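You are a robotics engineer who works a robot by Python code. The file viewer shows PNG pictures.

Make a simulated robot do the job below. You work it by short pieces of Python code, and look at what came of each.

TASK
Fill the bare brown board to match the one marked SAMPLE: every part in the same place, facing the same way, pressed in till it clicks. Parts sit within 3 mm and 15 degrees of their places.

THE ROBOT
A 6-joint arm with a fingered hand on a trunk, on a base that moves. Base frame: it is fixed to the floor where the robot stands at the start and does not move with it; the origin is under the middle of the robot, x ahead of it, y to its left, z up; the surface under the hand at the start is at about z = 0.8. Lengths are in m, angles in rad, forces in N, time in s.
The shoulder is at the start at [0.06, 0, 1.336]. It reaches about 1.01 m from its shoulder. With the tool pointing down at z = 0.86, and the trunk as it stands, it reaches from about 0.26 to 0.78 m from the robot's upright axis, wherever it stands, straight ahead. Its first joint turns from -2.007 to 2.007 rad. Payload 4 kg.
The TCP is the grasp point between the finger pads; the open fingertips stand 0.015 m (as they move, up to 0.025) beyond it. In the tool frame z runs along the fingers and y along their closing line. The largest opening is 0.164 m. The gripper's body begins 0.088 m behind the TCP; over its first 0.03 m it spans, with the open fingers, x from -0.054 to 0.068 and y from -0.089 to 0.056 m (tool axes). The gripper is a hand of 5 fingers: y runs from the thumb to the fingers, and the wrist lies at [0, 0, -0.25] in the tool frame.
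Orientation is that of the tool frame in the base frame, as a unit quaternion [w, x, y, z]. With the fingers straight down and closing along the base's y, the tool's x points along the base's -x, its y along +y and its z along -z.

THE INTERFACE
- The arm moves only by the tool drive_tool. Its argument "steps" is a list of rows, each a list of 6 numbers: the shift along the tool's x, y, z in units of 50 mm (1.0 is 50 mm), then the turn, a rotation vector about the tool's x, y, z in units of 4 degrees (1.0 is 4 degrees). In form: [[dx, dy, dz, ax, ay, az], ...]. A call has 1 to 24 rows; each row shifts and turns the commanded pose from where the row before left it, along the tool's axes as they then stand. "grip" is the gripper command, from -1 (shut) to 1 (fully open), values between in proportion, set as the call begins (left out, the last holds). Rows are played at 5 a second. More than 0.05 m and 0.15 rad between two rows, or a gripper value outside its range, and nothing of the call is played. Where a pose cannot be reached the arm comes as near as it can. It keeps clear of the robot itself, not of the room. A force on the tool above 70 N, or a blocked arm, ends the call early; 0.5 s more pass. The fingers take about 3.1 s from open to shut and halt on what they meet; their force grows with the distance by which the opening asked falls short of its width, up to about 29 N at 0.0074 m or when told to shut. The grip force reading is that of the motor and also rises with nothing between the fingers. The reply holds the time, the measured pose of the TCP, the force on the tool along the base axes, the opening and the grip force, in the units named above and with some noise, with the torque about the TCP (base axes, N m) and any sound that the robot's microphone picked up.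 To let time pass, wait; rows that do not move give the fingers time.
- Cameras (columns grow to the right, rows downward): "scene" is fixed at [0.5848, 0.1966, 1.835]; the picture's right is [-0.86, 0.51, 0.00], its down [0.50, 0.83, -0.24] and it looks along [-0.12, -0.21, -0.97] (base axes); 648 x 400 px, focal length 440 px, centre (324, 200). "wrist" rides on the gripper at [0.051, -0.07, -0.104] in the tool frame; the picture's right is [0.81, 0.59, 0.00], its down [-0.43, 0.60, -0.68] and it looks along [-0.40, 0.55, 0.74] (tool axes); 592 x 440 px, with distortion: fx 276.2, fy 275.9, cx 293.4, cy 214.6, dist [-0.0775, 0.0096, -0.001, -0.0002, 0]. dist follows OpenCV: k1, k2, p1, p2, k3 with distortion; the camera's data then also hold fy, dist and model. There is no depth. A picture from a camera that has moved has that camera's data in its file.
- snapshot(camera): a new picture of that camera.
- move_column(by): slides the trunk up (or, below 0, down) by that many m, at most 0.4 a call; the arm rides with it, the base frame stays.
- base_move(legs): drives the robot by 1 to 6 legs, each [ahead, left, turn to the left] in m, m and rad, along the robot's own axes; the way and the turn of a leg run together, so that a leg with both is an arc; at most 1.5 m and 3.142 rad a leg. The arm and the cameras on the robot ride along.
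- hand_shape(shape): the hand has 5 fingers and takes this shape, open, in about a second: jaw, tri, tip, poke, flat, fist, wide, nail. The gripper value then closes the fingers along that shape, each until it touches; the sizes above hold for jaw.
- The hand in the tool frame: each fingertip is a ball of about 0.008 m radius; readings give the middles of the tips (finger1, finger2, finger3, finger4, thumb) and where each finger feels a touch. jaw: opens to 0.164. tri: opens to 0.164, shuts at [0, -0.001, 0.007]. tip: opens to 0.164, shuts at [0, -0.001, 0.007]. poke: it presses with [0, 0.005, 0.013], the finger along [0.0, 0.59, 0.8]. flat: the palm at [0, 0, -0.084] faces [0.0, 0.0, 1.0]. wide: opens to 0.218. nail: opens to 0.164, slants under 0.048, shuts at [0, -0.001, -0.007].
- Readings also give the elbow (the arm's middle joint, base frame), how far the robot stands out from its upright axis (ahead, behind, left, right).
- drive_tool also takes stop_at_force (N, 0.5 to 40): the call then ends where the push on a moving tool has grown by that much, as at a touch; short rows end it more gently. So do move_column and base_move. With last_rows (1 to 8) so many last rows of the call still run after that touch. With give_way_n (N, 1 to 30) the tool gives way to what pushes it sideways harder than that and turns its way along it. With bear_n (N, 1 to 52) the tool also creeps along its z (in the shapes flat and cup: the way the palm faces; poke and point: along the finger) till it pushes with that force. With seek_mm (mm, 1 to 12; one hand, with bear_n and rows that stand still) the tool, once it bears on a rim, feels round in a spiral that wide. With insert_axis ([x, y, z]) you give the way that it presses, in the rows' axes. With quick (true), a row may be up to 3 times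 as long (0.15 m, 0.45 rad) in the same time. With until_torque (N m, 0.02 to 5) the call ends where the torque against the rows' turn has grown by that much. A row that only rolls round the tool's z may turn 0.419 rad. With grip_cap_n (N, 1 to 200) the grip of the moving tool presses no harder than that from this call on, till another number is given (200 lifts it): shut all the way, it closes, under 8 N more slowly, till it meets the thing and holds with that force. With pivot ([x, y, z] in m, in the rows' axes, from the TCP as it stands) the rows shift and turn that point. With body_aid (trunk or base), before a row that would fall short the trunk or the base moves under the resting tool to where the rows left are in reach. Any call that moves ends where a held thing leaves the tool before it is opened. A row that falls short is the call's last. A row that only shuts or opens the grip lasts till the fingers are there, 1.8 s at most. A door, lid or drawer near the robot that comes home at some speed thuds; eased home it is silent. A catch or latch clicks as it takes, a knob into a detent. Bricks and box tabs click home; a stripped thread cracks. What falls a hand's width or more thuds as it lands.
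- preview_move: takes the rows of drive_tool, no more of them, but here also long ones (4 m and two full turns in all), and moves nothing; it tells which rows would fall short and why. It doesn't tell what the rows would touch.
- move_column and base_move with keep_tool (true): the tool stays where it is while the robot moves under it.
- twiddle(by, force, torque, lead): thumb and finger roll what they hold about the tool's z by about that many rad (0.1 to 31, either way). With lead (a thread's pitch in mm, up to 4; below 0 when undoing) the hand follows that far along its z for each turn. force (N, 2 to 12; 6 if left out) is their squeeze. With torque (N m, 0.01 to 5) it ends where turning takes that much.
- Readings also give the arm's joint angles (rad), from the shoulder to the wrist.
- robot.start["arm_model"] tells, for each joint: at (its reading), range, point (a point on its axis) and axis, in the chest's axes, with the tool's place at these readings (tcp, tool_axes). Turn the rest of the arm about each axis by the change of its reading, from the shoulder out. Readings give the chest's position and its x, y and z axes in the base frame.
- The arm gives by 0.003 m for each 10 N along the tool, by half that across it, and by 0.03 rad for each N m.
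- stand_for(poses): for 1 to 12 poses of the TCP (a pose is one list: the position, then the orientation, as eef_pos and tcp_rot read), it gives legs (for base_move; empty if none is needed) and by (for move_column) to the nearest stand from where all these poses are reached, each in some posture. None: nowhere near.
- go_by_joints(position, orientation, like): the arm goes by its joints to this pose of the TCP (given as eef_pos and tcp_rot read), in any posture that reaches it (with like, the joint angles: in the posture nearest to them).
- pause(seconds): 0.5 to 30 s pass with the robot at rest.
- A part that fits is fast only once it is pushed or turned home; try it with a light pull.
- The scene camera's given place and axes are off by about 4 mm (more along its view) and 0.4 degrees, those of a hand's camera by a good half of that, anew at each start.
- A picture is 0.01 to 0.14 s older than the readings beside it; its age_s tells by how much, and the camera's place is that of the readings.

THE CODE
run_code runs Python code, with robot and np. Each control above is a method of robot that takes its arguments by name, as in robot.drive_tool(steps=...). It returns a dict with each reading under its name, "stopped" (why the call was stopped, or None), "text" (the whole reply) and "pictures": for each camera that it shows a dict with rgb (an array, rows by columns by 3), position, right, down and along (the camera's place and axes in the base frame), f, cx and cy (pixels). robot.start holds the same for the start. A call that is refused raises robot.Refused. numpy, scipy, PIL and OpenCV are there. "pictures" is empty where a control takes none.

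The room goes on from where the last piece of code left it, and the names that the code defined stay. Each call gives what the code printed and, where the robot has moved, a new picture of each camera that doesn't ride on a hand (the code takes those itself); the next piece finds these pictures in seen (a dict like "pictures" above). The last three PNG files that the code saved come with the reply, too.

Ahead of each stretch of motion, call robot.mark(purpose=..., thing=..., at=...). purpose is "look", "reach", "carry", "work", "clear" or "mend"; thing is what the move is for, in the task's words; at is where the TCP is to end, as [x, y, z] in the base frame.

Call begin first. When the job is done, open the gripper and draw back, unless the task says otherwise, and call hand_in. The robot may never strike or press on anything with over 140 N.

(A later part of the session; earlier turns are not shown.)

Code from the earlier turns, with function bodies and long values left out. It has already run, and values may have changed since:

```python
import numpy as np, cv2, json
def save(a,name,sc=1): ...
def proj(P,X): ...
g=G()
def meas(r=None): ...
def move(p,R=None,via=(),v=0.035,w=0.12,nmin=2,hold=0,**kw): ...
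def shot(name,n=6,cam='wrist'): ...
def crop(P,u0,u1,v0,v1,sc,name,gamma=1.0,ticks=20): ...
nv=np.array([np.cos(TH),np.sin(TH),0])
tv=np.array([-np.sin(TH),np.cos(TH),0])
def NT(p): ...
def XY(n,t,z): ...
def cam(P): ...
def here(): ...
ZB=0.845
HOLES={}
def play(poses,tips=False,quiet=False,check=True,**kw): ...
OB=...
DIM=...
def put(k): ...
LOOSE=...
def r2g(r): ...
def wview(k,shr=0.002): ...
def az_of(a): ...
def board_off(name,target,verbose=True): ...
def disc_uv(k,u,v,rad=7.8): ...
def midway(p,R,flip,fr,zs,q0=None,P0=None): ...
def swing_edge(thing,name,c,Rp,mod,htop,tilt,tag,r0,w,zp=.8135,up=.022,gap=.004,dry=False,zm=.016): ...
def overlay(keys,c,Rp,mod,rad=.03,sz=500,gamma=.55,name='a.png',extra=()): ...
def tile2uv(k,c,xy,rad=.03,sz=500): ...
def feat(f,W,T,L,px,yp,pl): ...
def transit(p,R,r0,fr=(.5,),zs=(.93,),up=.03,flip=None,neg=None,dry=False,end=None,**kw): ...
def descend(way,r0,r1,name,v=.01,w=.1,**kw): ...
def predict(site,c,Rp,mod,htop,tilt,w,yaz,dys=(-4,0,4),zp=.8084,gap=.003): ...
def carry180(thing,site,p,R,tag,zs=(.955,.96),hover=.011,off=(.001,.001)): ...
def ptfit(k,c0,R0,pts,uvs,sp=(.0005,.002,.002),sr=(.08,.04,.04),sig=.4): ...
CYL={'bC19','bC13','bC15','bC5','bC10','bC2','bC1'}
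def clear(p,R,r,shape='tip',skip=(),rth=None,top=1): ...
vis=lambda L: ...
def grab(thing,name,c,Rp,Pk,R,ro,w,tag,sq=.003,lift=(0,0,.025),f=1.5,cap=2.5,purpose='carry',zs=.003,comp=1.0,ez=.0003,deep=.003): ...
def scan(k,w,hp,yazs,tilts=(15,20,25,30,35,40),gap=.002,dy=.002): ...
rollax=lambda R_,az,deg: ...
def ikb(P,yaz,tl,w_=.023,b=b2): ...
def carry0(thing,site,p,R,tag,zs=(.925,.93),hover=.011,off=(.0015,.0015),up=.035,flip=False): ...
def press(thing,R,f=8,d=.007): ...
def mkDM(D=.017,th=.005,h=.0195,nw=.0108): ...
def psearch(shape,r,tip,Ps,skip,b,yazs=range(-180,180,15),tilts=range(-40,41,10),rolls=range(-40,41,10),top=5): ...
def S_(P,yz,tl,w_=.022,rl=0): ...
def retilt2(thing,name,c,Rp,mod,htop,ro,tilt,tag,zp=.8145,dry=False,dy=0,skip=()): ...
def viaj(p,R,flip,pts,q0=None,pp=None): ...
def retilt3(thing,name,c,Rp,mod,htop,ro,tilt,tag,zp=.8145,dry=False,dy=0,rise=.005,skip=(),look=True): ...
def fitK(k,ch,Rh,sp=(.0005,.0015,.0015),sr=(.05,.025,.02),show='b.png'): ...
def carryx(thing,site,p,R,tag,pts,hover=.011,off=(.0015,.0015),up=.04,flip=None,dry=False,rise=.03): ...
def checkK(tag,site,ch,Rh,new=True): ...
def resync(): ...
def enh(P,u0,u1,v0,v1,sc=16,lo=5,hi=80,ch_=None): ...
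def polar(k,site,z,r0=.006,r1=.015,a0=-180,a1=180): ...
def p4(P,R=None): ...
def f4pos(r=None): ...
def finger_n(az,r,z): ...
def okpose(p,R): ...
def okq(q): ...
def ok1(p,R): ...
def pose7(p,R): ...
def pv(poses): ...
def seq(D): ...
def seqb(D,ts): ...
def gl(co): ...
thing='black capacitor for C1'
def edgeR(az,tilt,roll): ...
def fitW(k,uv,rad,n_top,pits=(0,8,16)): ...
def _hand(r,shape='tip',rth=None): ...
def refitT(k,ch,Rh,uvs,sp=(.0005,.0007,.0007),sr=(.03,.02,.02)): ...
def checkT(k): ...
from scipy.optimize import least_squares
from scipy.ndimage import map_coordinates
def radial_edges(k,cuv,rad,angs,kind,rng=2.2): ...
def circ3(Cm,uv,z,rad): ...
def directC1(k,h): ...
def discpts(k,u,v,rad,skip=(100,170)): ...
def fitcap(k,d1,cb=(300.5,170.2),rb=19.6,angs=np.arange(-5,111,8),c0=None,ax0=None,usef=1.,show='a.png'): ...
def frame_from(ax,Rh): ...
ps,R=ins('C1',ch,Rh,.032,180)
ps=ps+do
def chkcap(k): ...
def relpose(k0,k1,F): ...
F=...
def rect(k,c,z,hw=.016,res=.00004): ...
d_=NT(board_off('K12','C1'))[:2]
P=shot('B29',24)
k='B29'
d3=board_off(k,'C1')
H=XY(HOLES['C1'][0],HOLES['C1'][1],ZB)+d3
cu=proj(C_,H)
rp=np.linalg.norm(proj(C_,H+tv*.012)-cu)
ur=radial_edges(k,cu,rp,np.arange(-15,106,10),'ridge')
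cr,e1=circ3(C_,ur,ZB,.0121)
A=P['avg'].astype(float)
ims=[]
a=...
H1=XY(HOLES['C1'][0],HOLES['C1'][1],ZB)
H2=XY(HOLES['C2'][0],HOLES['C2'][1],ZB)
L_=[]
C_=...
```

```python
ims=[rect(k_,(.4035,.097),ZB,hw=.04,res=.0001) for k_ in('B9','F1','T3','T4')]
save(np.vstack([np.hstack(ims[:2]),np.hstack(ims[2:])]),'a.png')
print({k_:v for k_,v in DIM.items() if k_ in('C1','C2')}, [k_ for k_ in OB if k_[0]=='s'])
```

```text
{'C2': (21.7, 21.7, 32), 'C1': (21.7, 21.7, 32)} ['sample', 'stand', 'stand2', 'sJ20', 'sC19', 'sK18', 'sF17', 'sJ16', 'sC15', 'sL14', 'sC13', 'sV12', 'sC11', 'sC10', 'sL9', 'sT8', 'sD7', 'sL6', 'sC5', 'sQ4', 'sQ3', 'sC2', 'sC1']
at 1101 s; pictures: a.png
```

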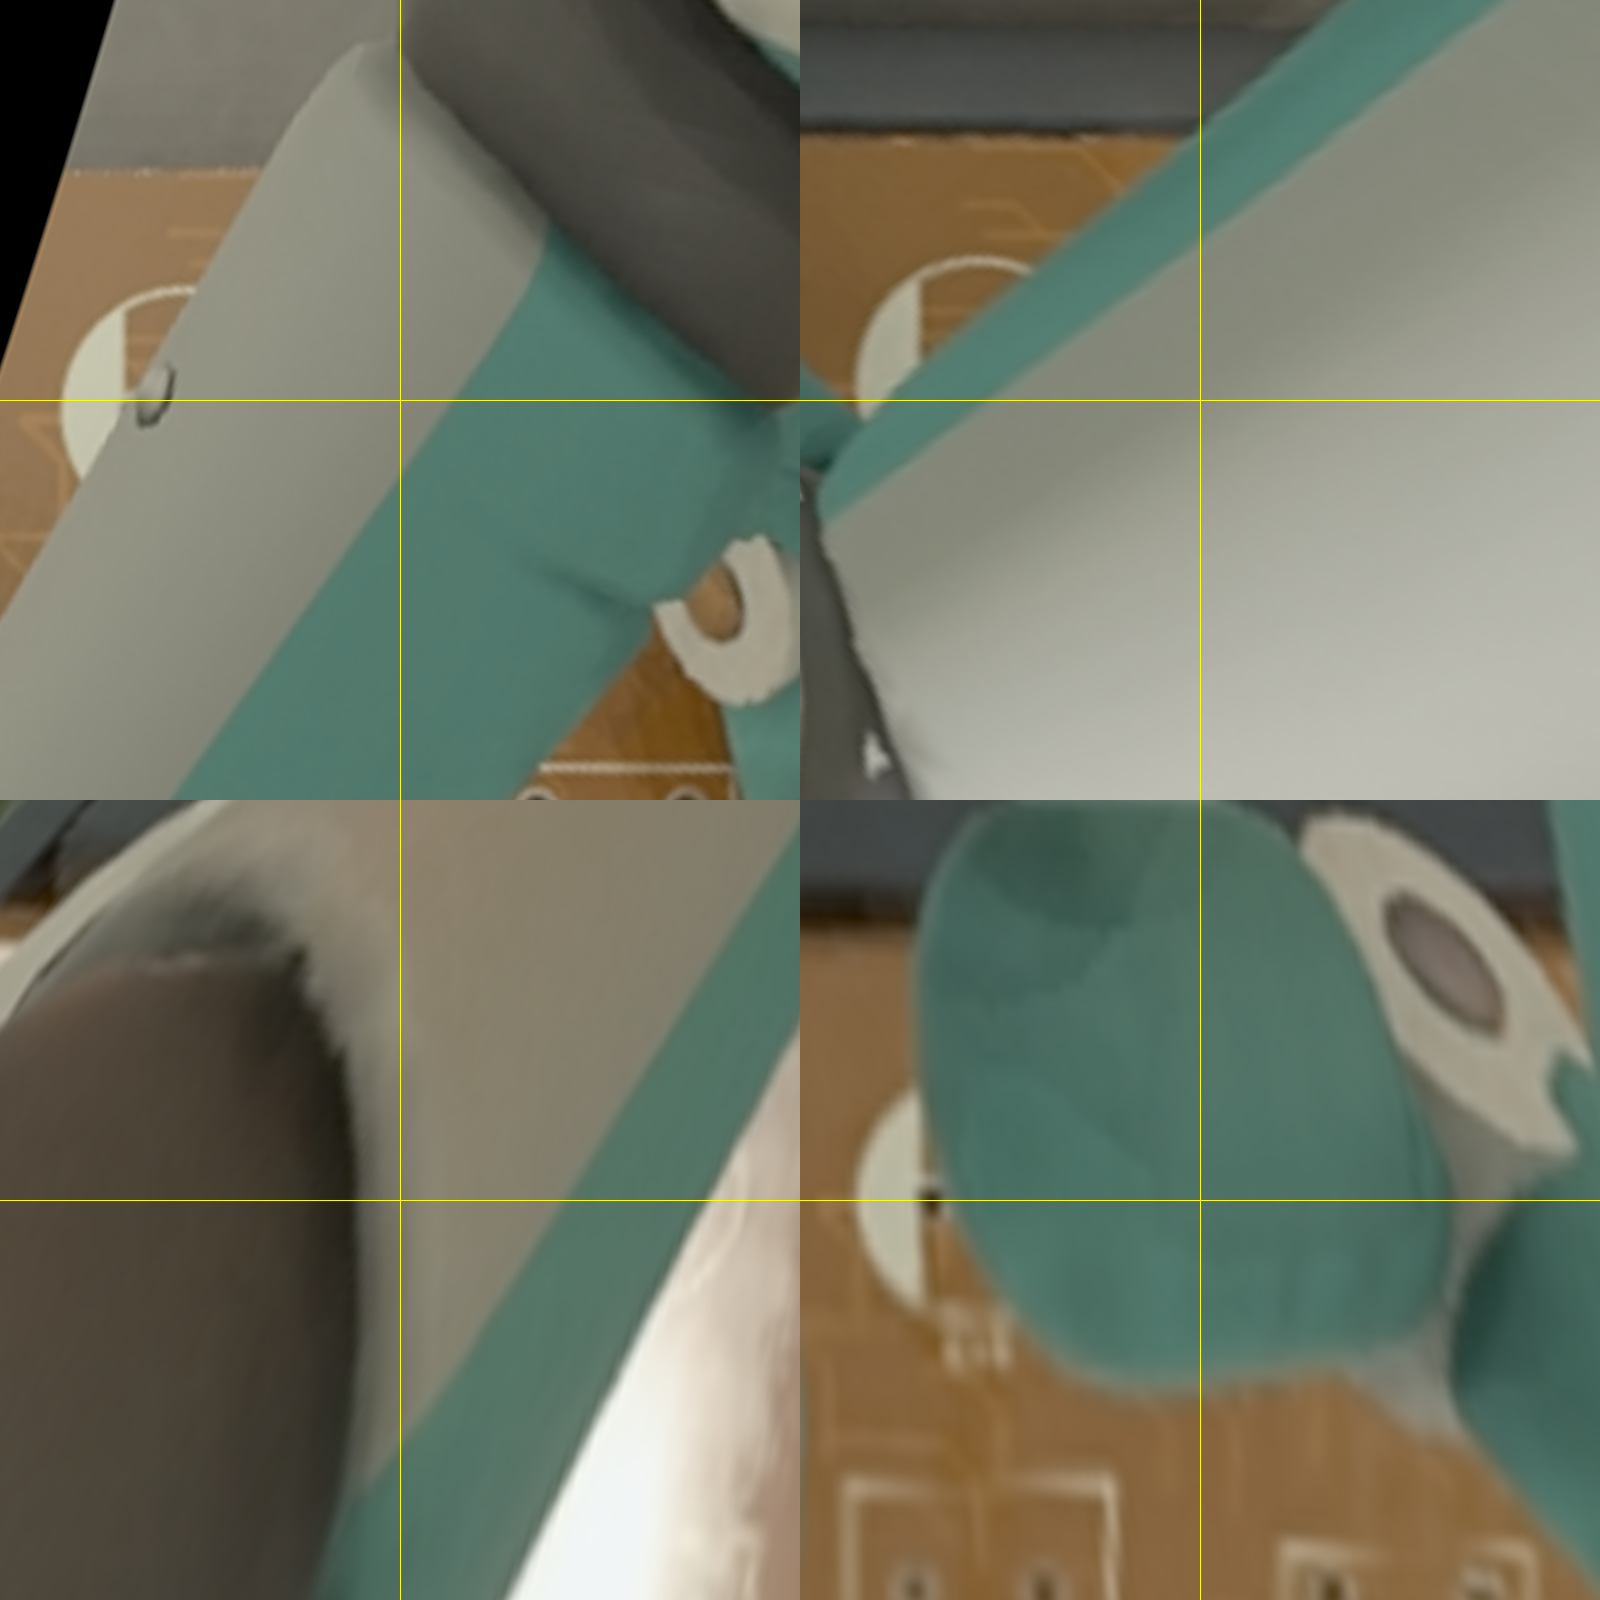

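```python
def ringfit(k,site,angs,rad=None):
    C_=cam(k); d=board_off(k,site,False); c=np.array(HOLES[site][:2])+NT(d)[:2]; A=g.pics[k]['avg'].astype(np.float32).sum(-1); X=[]
    for a_ in np.radians(angs):
        rr=np.arange(.0108,.0136,.00002); pr=0
        for e in(-.04,0,.04):
            uv=proj(C_,XY(c[0],c[1],ZB)+rr[:,None]*(np.cos(a_+e)*nv+np.sin(a_+e)*tv)); pr=pr+map_coordinates(A,[uv[:,1],uv[:,0]],order=3)
        X.append(c+rr[pr.argmax()]*np.array([np.cos(a_),np.sin(a_)]))
    X=np.array(X); s=least_squares(lambda x:np.r_[np.linalg.norm(X-x[:2],axis=1)-x[2],0 if rad is None else (x[2]-rad)*30],[*c,.012],loss='soft_l1',f_scale=.0001); print(k,site,'ring',((s.x[:2]-c)*1e3).round(2),round(s.x[2]*1e3,2),(s.fun*1e3).round(1)); return s.x
def polar(k,cr,hh,a0,a1,lo=3,hi=65):
    C_=cam(k); A=g.pics[k]['avg'].astype(np.float32); ang=np.radians(np.linspace(a0,a1,720)); rr=np.arange(.009,.0145,.00002)
    X=XY(cr[0],cr[1],ZB+hh)+rr[:,None,None]*(np.cos(ang)[None,:,None]*nv+np.sin(ang)[None,:,None]*tv)
    uv=proj(C_,X).astype(np.float32); a=cv2.remap(A,uv[...,0],uv[...,1],cv2.INTER_CUBIC)
    l=np.percentile(a,lo,axis=(0,1)); h=np.percentile(a,hi,axis=(0,1)); a=(np.clip((a-l)/(h-l),0,1)**.8*255).astype(np.uint8).copy()
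    for r_ in(10,11,12,13):
        y=int((r_-9)/.02); cv2.putText(a,str(r_),(4,y+4),0,.4,(0,255,0),1); a[y,::12]=(0,255,0)
    for a_ in range(int(np.ceil(a0/30)*30),a1,30): cv2.putText(a,str(a_),(int((a_-a0)/(a1-a0)*720),12),0,.4,(0,255,0),1)
    return a
r2_=ringfit('B29','C2',np.arange(-85,60,10)); r2b=ringfit('B25','C2',np.arange(-85,60,10))
r25=ringfit('B25','C1',np.arange(-135,-20,8),.0122); r27=ringfit('B27','C1',np.arange(-135,-20,8),.0122); r29=ringfit('B29','C1',np.arange(-135,-20,8),.0122)
save(np.vstack([np.hstack([polar('B29',r2_,0,-100,80,3,85),polar('B25',r25,.0072,-140,-10,3,80)]),np.hstack([polar('B27',r27,.005,-140,-10,3,80),polar('B29',r29,.005,-140,-10,3,80)])]),'a.png')
```

```text
B29 C2 ring [0.07 0.25] 11.78 [ 0.1  0.   0.  -0.  -0.1  0.  -0.1 -0.1 -0.   0.1  0.2  0.2  0.1 -0.2 -0.1  0. ]
B25 C2 ring [0.63 0.31] 11.83 [ 0.1  0.   0.  -0.1  0.  -0.1 -0.  -0.1 -0.   0.   0.1  0.2  0.2 -0.1 -0.2  0. ]
B25 C1 ring [0.07 0.48] 12.2 [ 0.   0.1  0.2 -0.  -0.   0.  -0.1 -0.1 -0.  -0.1 -0.  -0.   0.2  0.1  0.1  0. ]
B27 C1 ring [-0.05  0.56] 12.2 [ 0.  -0.1  0.1  0.  -0.   0.1  0.  -0.1 -0.  -0.  -0.   0.1  0.  -0.   0.1  0. ]
B29 C1 ring [-0.37  0.4 ] 12.2 [ 0.1  0.   0.1  0.  -0.  -0.1 -0.1 -0.1 -0.1 -0.   0.1 -0.   0.1  0.1 -0.   0. ]
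at 1101 s; pictures: a.png
```

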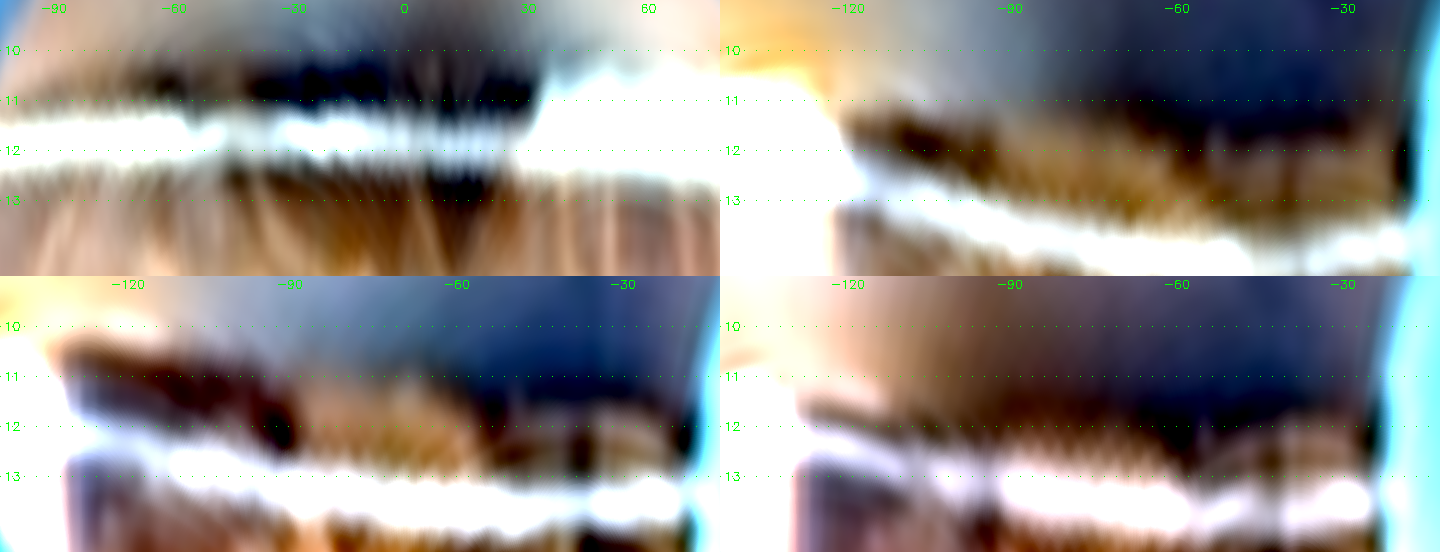

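```python
r=move(g.p+XY(-.0006,.0009,0),R,v=.001,hold=2)
P=shot('B32x',12); relpose('B29','B32x',F); r32=ringfit('B32x','C1',np.arange(-135,-20,8),.0122)
a=polar('B32x',r32,.0047,-140,-10,3,80); b=crop(P,265,335,140,222,10,None,.55,10)
print(disc_uv('B29',294.5,194.6,15.4),disc_uv('B32x',294.5,194.6,15.4))
save(np.vstack([a[:,:700],b]),'a.png')
```

```text
t 1102.4 ntz [0.401  0.119  0.8763] err [-0.5 -0.9 -1.6] deg [ 0.1 -0.4 -0.3] F [0.6, 0.3, 0.8] w 0.0183 gf 3.2 stop 
    mean force: [-0.01, -0.09, -0.09]
    touch: [-, [0.0064, 0.0102, 0.0089], [-0.0062, 0.0081, 0.0085], -, [-0.0004, -0.0106, 0.005]]
B32x TCP vs B29 [-0.49  0.39 -0.03] sd [0.04 0.05 0.07] res 0.02
B32x C1 ring [-0.18  0.44] 12.2 [ 0.1  0.   0.1  0.   0.  -0.1 -0.1 -0.1 -0.  -0.   0.   0.   0.1  0.1 -0.   0. ]
(array([294.991 , 195.8297]), np.float64(15.35105676804398)) (array([294.9233, 195.8777]), np.float64(15.405846406902924))
at 1102 s; pictures: scene, a.png
```

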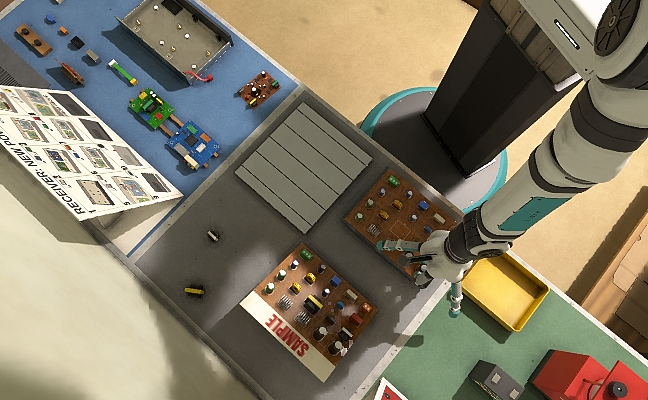

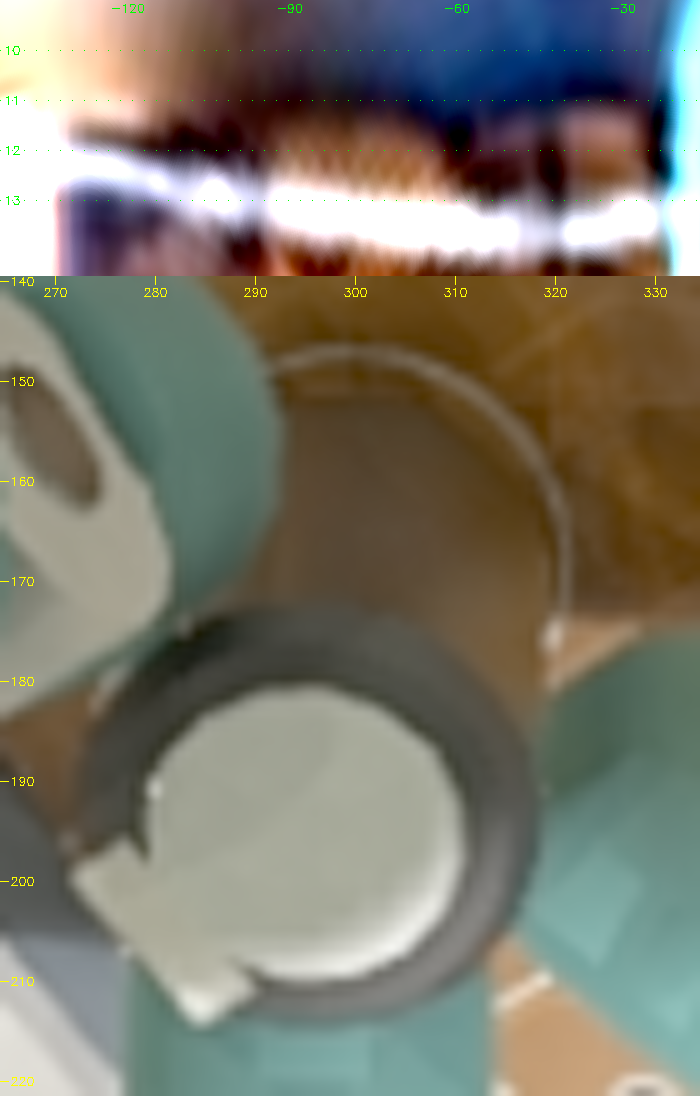

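```python
r=move(g.p+XY(0,.0007,-.0001),R,v=.001,hold=2)
P=shot('B33x',12); relpose('B29','B33x',F); r32=ringfit('B33x','C1',np.arange(-135,-20,8),.0122)
a=polar('B33x',r32,.0047,-140,-10,3,80); b=crop(P,265,335,140,222,10,None,.55,10)
print(disc_uv('B33x',294.5,194.6,15.4))
save(np.vstack([a[:,:700],b]),'a.png')
```

```text
t 1103.5 ntz [0.4022 0.12   0.877 ] err [ 0.6 -0.2 -0.8] deg [ 0.  -0.4 -0.2] F [-0.1, 0.3, -0.4] w 0.0183 gf 2.9 stop 
    mean force: [-0.28, 0.21, -0.09]
    touch: [-, [0.0053, 0.0098, 0.0079], [-0.0057, 0.0081, 0.0087], -, [0.0007, -0.0109, 0.0053]]
B33x TCP vs B29 [-0.2   1.42  0.01] sd [0.05 0.07 0.07] res 0.05
B33x C1 ring [0.   0.47] 12.2 [ 0.1  0.1  0.1 -0.1 -0.  -0.  -0.  -0.  -0.1 -0.1 -0.   0.   0.   0.1  0.   0. ]
(array([294.9293, 195.8432]), np.float64(15.324432572169705))
at 1104 s; pictures: scene, a.png
```

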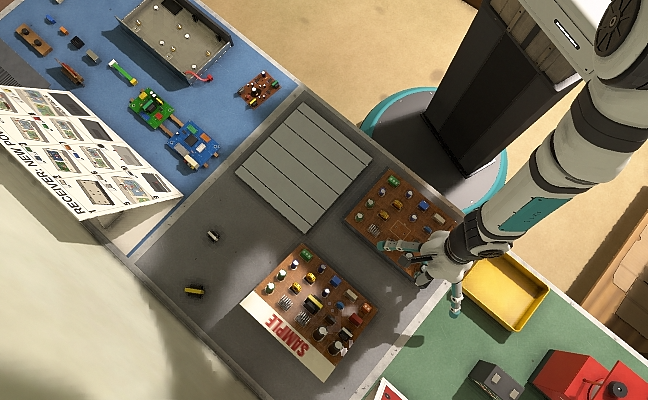

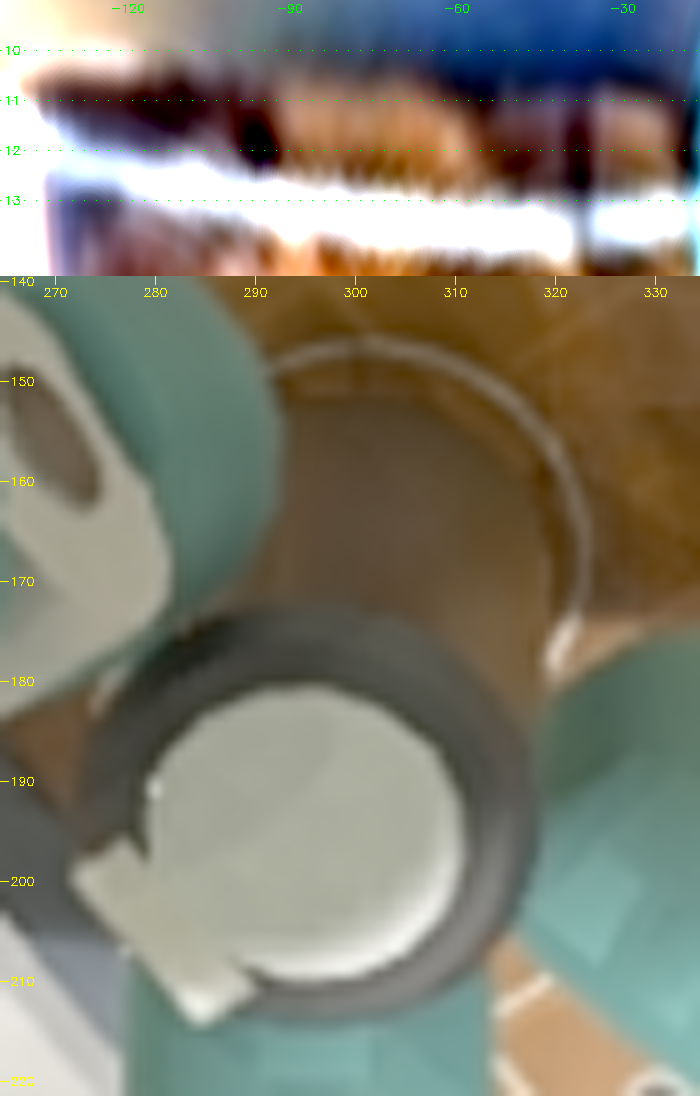

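```python
robot.mark(purpose='work',thing=thing,at=list(ps))
r=move(g.p+XY(0,0,-.0035),R,v=.0012,stop_at_force=2.5,hold=2); print('snap' in r['text'])
P=shot('B34x',12); relpose('B33x','B34x',F); r32=ringfit('B34x','C1',np.arange(-135,-20,8),.0122)
a=polar('B34x',r32,.002,-140,-10,3,80); b=crop(P,265,335,140,222,10,None,.55,10)
print(disc_uv('B34x',294.5,194.6,15.4))
save(np.vstack([a[:,:700],b]),'a.png')
```

```text
t 1105.1 ntz [0.4015 0.1195 0.8751] err [ 0.1 -0.9  0.8] deg [ 0.  -0.4 -0.2] F [-0.4, 0.5, 0.2] w 0.0183 gf 3.1 stop 
    mean force: [-0.27, 0.27, 0.3]
    touch: [-, [0.0065, 0.0105, 0.0074], [-0.0062, 0.0086, 0.008], -, [0.0003, -0.0115, 0.0047]]
False
B34x TCP vs B33x [-0.13 -0.18 -2.73] sd [0.04 0.04 0.07] res 0.05
B34x C1 ring [0.29 0.26] 12.2 [ 0.1 -0.  -0.   0.1  0.   0.1 -0.  -0.1 -0.1 -0.1 -0.   0.   0.   0.   0.1  0. ]
(array([294.9076, 195.7939]), np.float64(15.418289666070876))
at 1105 s; pictures: scene, a.png
```

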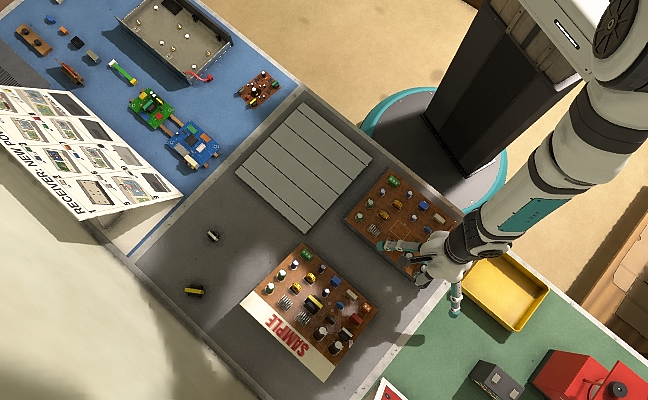

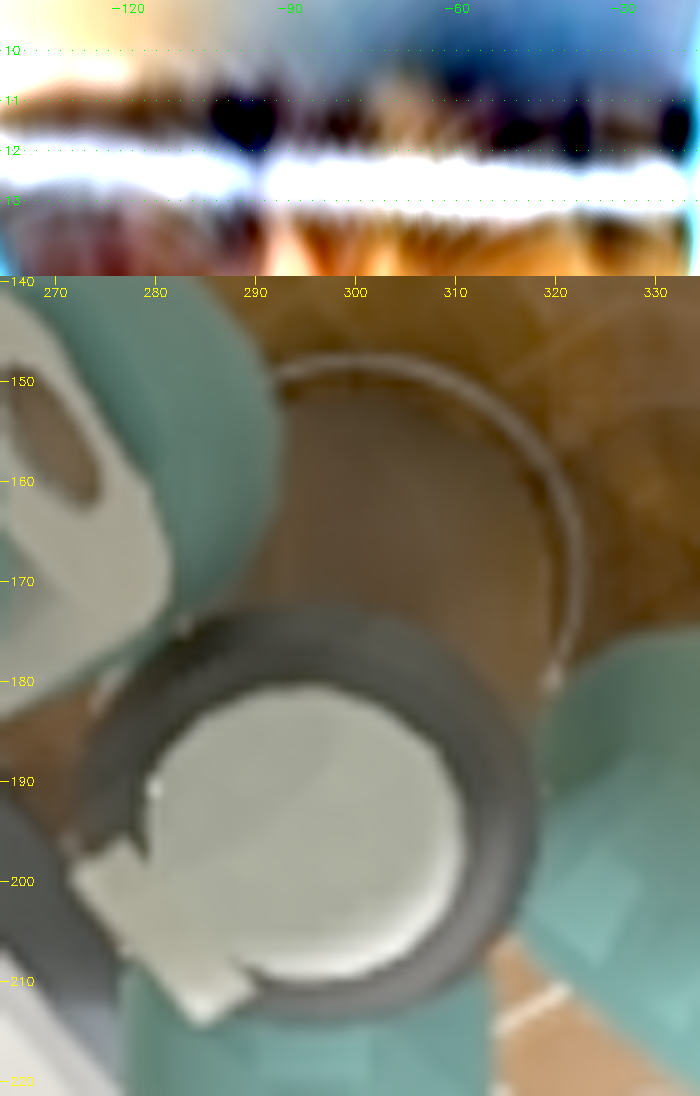

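```python
r=move(g.p+XY(0,0,-.006),R,v=.0015,stop_at_force=6,hold=1); print('SNAP' if 'snap' in r['text'] else 'no snap'); print(r['text'][:300])
P=shot('B35x',10); relpose('B33x','B35x',F); b=crop(P,265,335,140,222,10,'a.png',.55,10)
print(disc_uv('B35x',294.5,194.6,15.4))
```

```text
t 1106.7 ntz [0.4026 0.1205 0.8715] err [ 0.8  0.4 -2.8] deg [ 0.  -0.4 -0.1] F [-0.8, 0.6, 1.9] w 0.0171 gf 3.0 stop stopped in row 5: the force on the tool changed by as much a
    touch: [-, [0.0059, 0.0102, 0.0077], [-0.006, 0.0096, 0.0092], -, [0.0002, -0.0105, 0.0049]]
    heard: snap
SNAP
t: 1106.7
eef_pos: [0.3465, 0.2378, 0.8715]
tcp_rot: [-0.088, 0.791, -0.598, 0.094]
wrist_force: [-0.8, 0.6, 1.9]
moment: [-0.02, 0.05, 0.0]
width: 0.0171
grasp_force: 3.0
shape: tip
fingertips: [[0.1012, -0.033, -0.0026], [0.0094, 0.0152, 0.007], [-0.0095, 0.0136, 0.0067], [-0.1015, -0.0326, -0.001
B35x TCP vs B33x [-0.13 -0.2  -4.76] sd [0.04 0.04 0.07] res 0.05
(array([293.7734, 196.5616]), np.float64(15.179969563712916))
at 1107 s; pictures: scene, a.png
```

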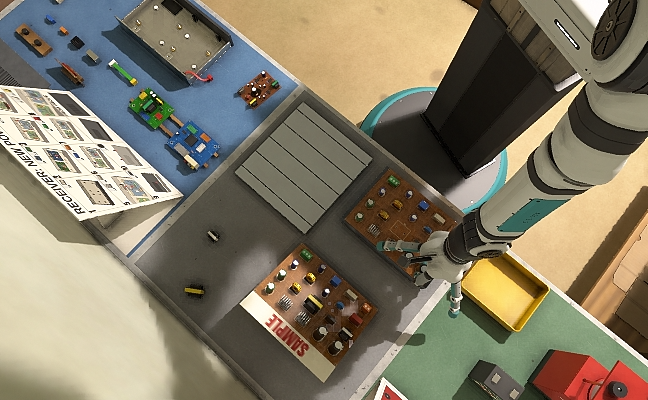

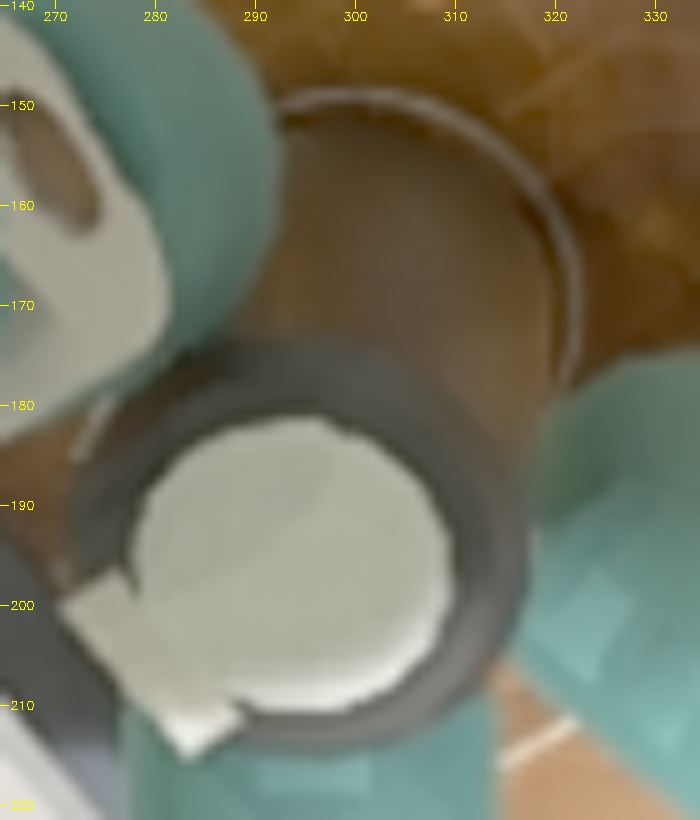

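```python
p_,R_=meas()
for r_ in(.021,.023,.025,.028): print(r_,clear(p_,R_,r_,'trip'),clear(p_+[0,0,.015],R_,r_,'trip'))
```

```text
0.021 (7.9, 'holder', 'f3') (16.1, 'bC2', 'f2')
0.023 (7.5, 'holder', 'f3') (15.7, 'bC2', 'f2')
0.025 (7.0, 'holder', 'f3') (15.4, 'bC2', 'f2')
0.028 (6.3, 'holder', 'f3') (15.2, 'bC2', 'f2')
at 1107 s; pictures: none, as the robot has not moved
```

```python
robot.mark(purpose='clear',thing=thing,at=list(here()+[0,0,.04]))
r=play([(g.p+[0,0,.0006],g.R)]*4,grip=r2g(.025)); print(r['fingertips'],'POP' if 'pop' in r['text'] else 'no pop')
DIM['C1']=DIM['C2']=(21.7,21.7,34); put('C1'); put('C2'); print(CYL)
P=shot('B36x',6); crop(P,230,400,100,250,6,'a.png',.6,20); print(DIM['T8'],DIM['L6'],LOOSE.get('trS'),LOOSE.get('trB'))
```

```text
t 1108.7 ntz [0.403  0.1209 0.8717] err [ 0.2  0.5 -0.4] deg [ 0.  -0.4 -0.2] F [0.5, -0.9, -0.3] w 0.0325 gf 0.2 stop 
    mean force: [0.09, -0.1, 0.01]
[[0.113, -0.0362, -0.0107], [0.0149, 0.0204, 0.0067], [-0.015, 0.02, 0.0065], [-0.1118, -0.0359, -0.0098], [-0.0003, -0.0247, 0.0071]] no pop
{'bC1', 'lbk1', 'bC13', 'bC15', 'bC5', 'bL14', 'bC2', 'bC10', 'lbk2', 'bL9', 'bC19'}
(36, 27, 32) (25, 19, 23) None None
at 1109 s; pictures: scene, a.png
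```

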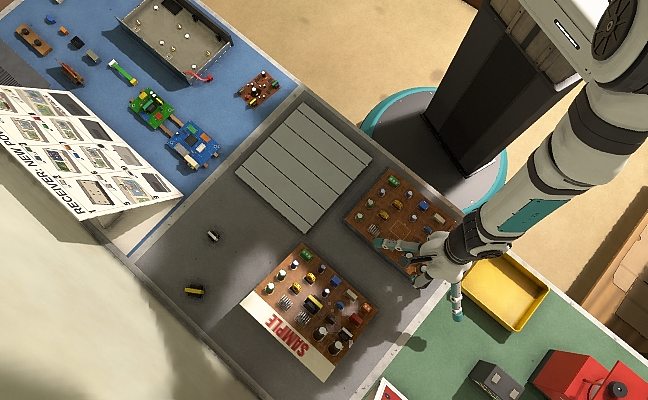

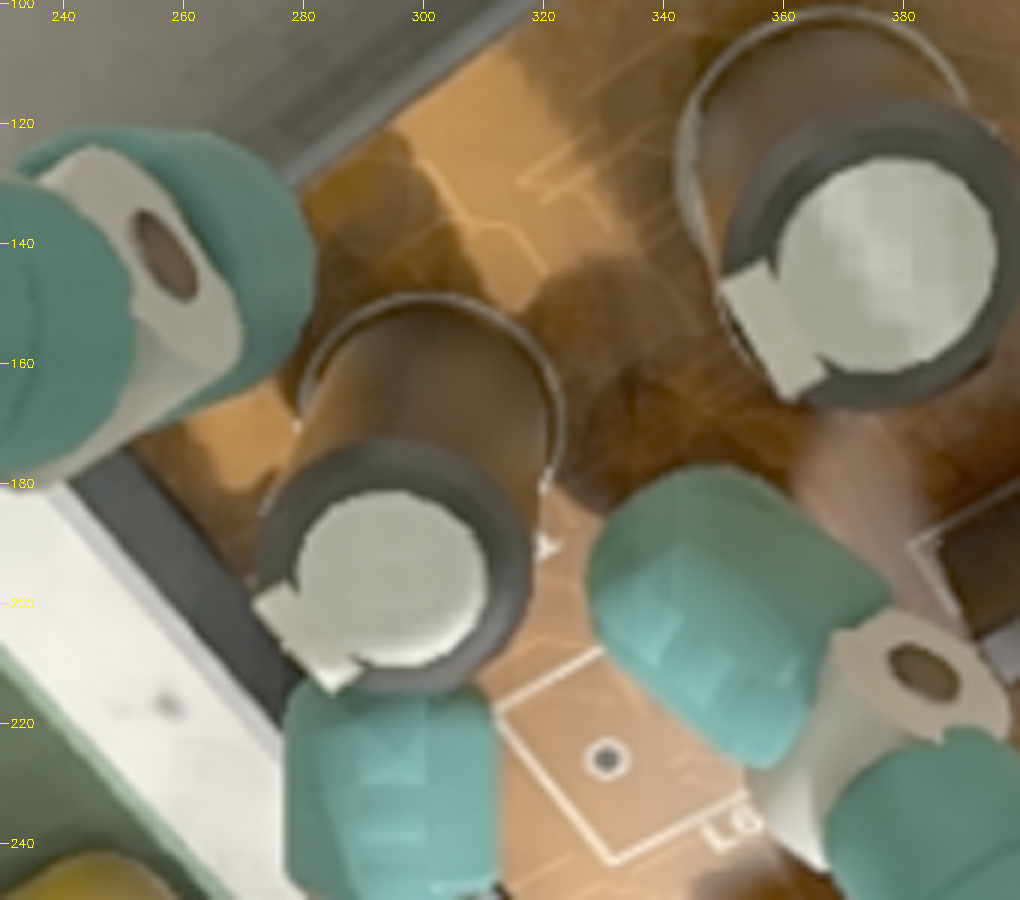

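```python
def bestviews(X,n=8,vmax=330):
    L_=[]
    for k_,P_ in g.pics.items():
        if 'r' in P_ and 'dist' in P_ and 'avg' in P_:
            try: C_=cam(k_)
            except Exception: continue
            u=proj(C_,X); d=X-C_['position']
            if d@C_['along']>.4*np.linalg.norm(d) and 25<u[0]<565 and 25<u[1]<vmax:
                try:
                    Hs=wview(k_,0)[1]; dd=d/np.linalg.norm(d); w=Hs[:,:3]-C_['position']; occ=(np.linalg.norm(np.cross(w,dd),axis=1)-Hs[:,3]).min()
                except Exception as e: occ=1
                if occ>.004: L_.append((round(float(np.linalg.norm(d)),3),k_,u.round().astype(int).tolist(),round(az_of(-d)),round(np.degrees(np.arccos(-d[2]/np.linalg.norm(d))))))
    return sorted(L_)[:n]
def montage(L_,size=.034,name='a.png',cols=4):
    ims=[]
    for d,k_,u,az,el in L_:
        hw=int(size/d*276); A=cv2.copyMakeBorder(g.pics[k_]['avg'].astype(np.float32),99,99,99,99,0); a=A[u[1]+99-hw:u[1]+99+hw,u[0]+99-hw:u[0]+99+hw]
        a=cv2.resize(a,(450,450),interpolation=cv2.INTER_CUBIC); a=(255*(np.clip(a,0,255)/255)**.6).astype(np.uint8); cv2.putText(a,'%s %.2f az%d el%d'%(k_,d,az,el),(5,16),0,.5,(255,255,0),1); ims.append(a)
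    while len(ims)%cols: ims.append(ims[0]*0)
    save(np.vstack([np.hstack(ims[i:i+cols]) for i in range(0,len(ims),cols)]),name)
LS=bestviews(XY(.653,-.292,.815),12); LB=bestviews(XY(.772,-.24,.82),12); print(LS); print(LB)
montage(LS,.028,'a.png'); montage(LB,.036,'b.png')
```

```text
[(0.129, 'L', [321, 140], 23, 21), (0.149, 'K', [321, 125], 22, 19), (0.187, 'Q', [356, 258], -116, 37), (0.188, 'M', [323, 106], 24, 15), (0.193, 'K8a', [328, 328], 69, 46), (0.193, 'V2a', [245, 295], -174, 50), (0.2, 'V4', [254, 310], -169, 52), (0.203, 'V3', [258, 312], -168, 52), (0.204, 'V2b', [250, 283], -174, 47), (0.205, 'V5', [258, 303], -169, 50), (0.209, 'V1', [259, 287], -171, 47), (0.21, 'K7', [336, 312], 71, 43)]
[(0.145, 'R5', [66, 195], -168, 54), (0.307, 'Q3', [239, 307], -146, 51), (0.509, 'P1', [192, 317], 142, 66), (0.603, 'P6', [255, 326], 129, 78), (0.679, 'W0', [227, 293], -159, 60), (0.685, 'R13a', [414, 67], -175, 95), (0.687, 'R13b', [410, 59], -176, 94), (0.687, 'R14', [409, 59], -176, 94), (0.688, 'V16', [440, 97], -176, 93), (0.688, 'V17', [438, 96], -176, 93), (0.688, 'V18', [438, 96], -176, 93), (0.69, 'V15', [438, 96], -176, 93)]
at 1109 s; pictures: a.png, b.png
```

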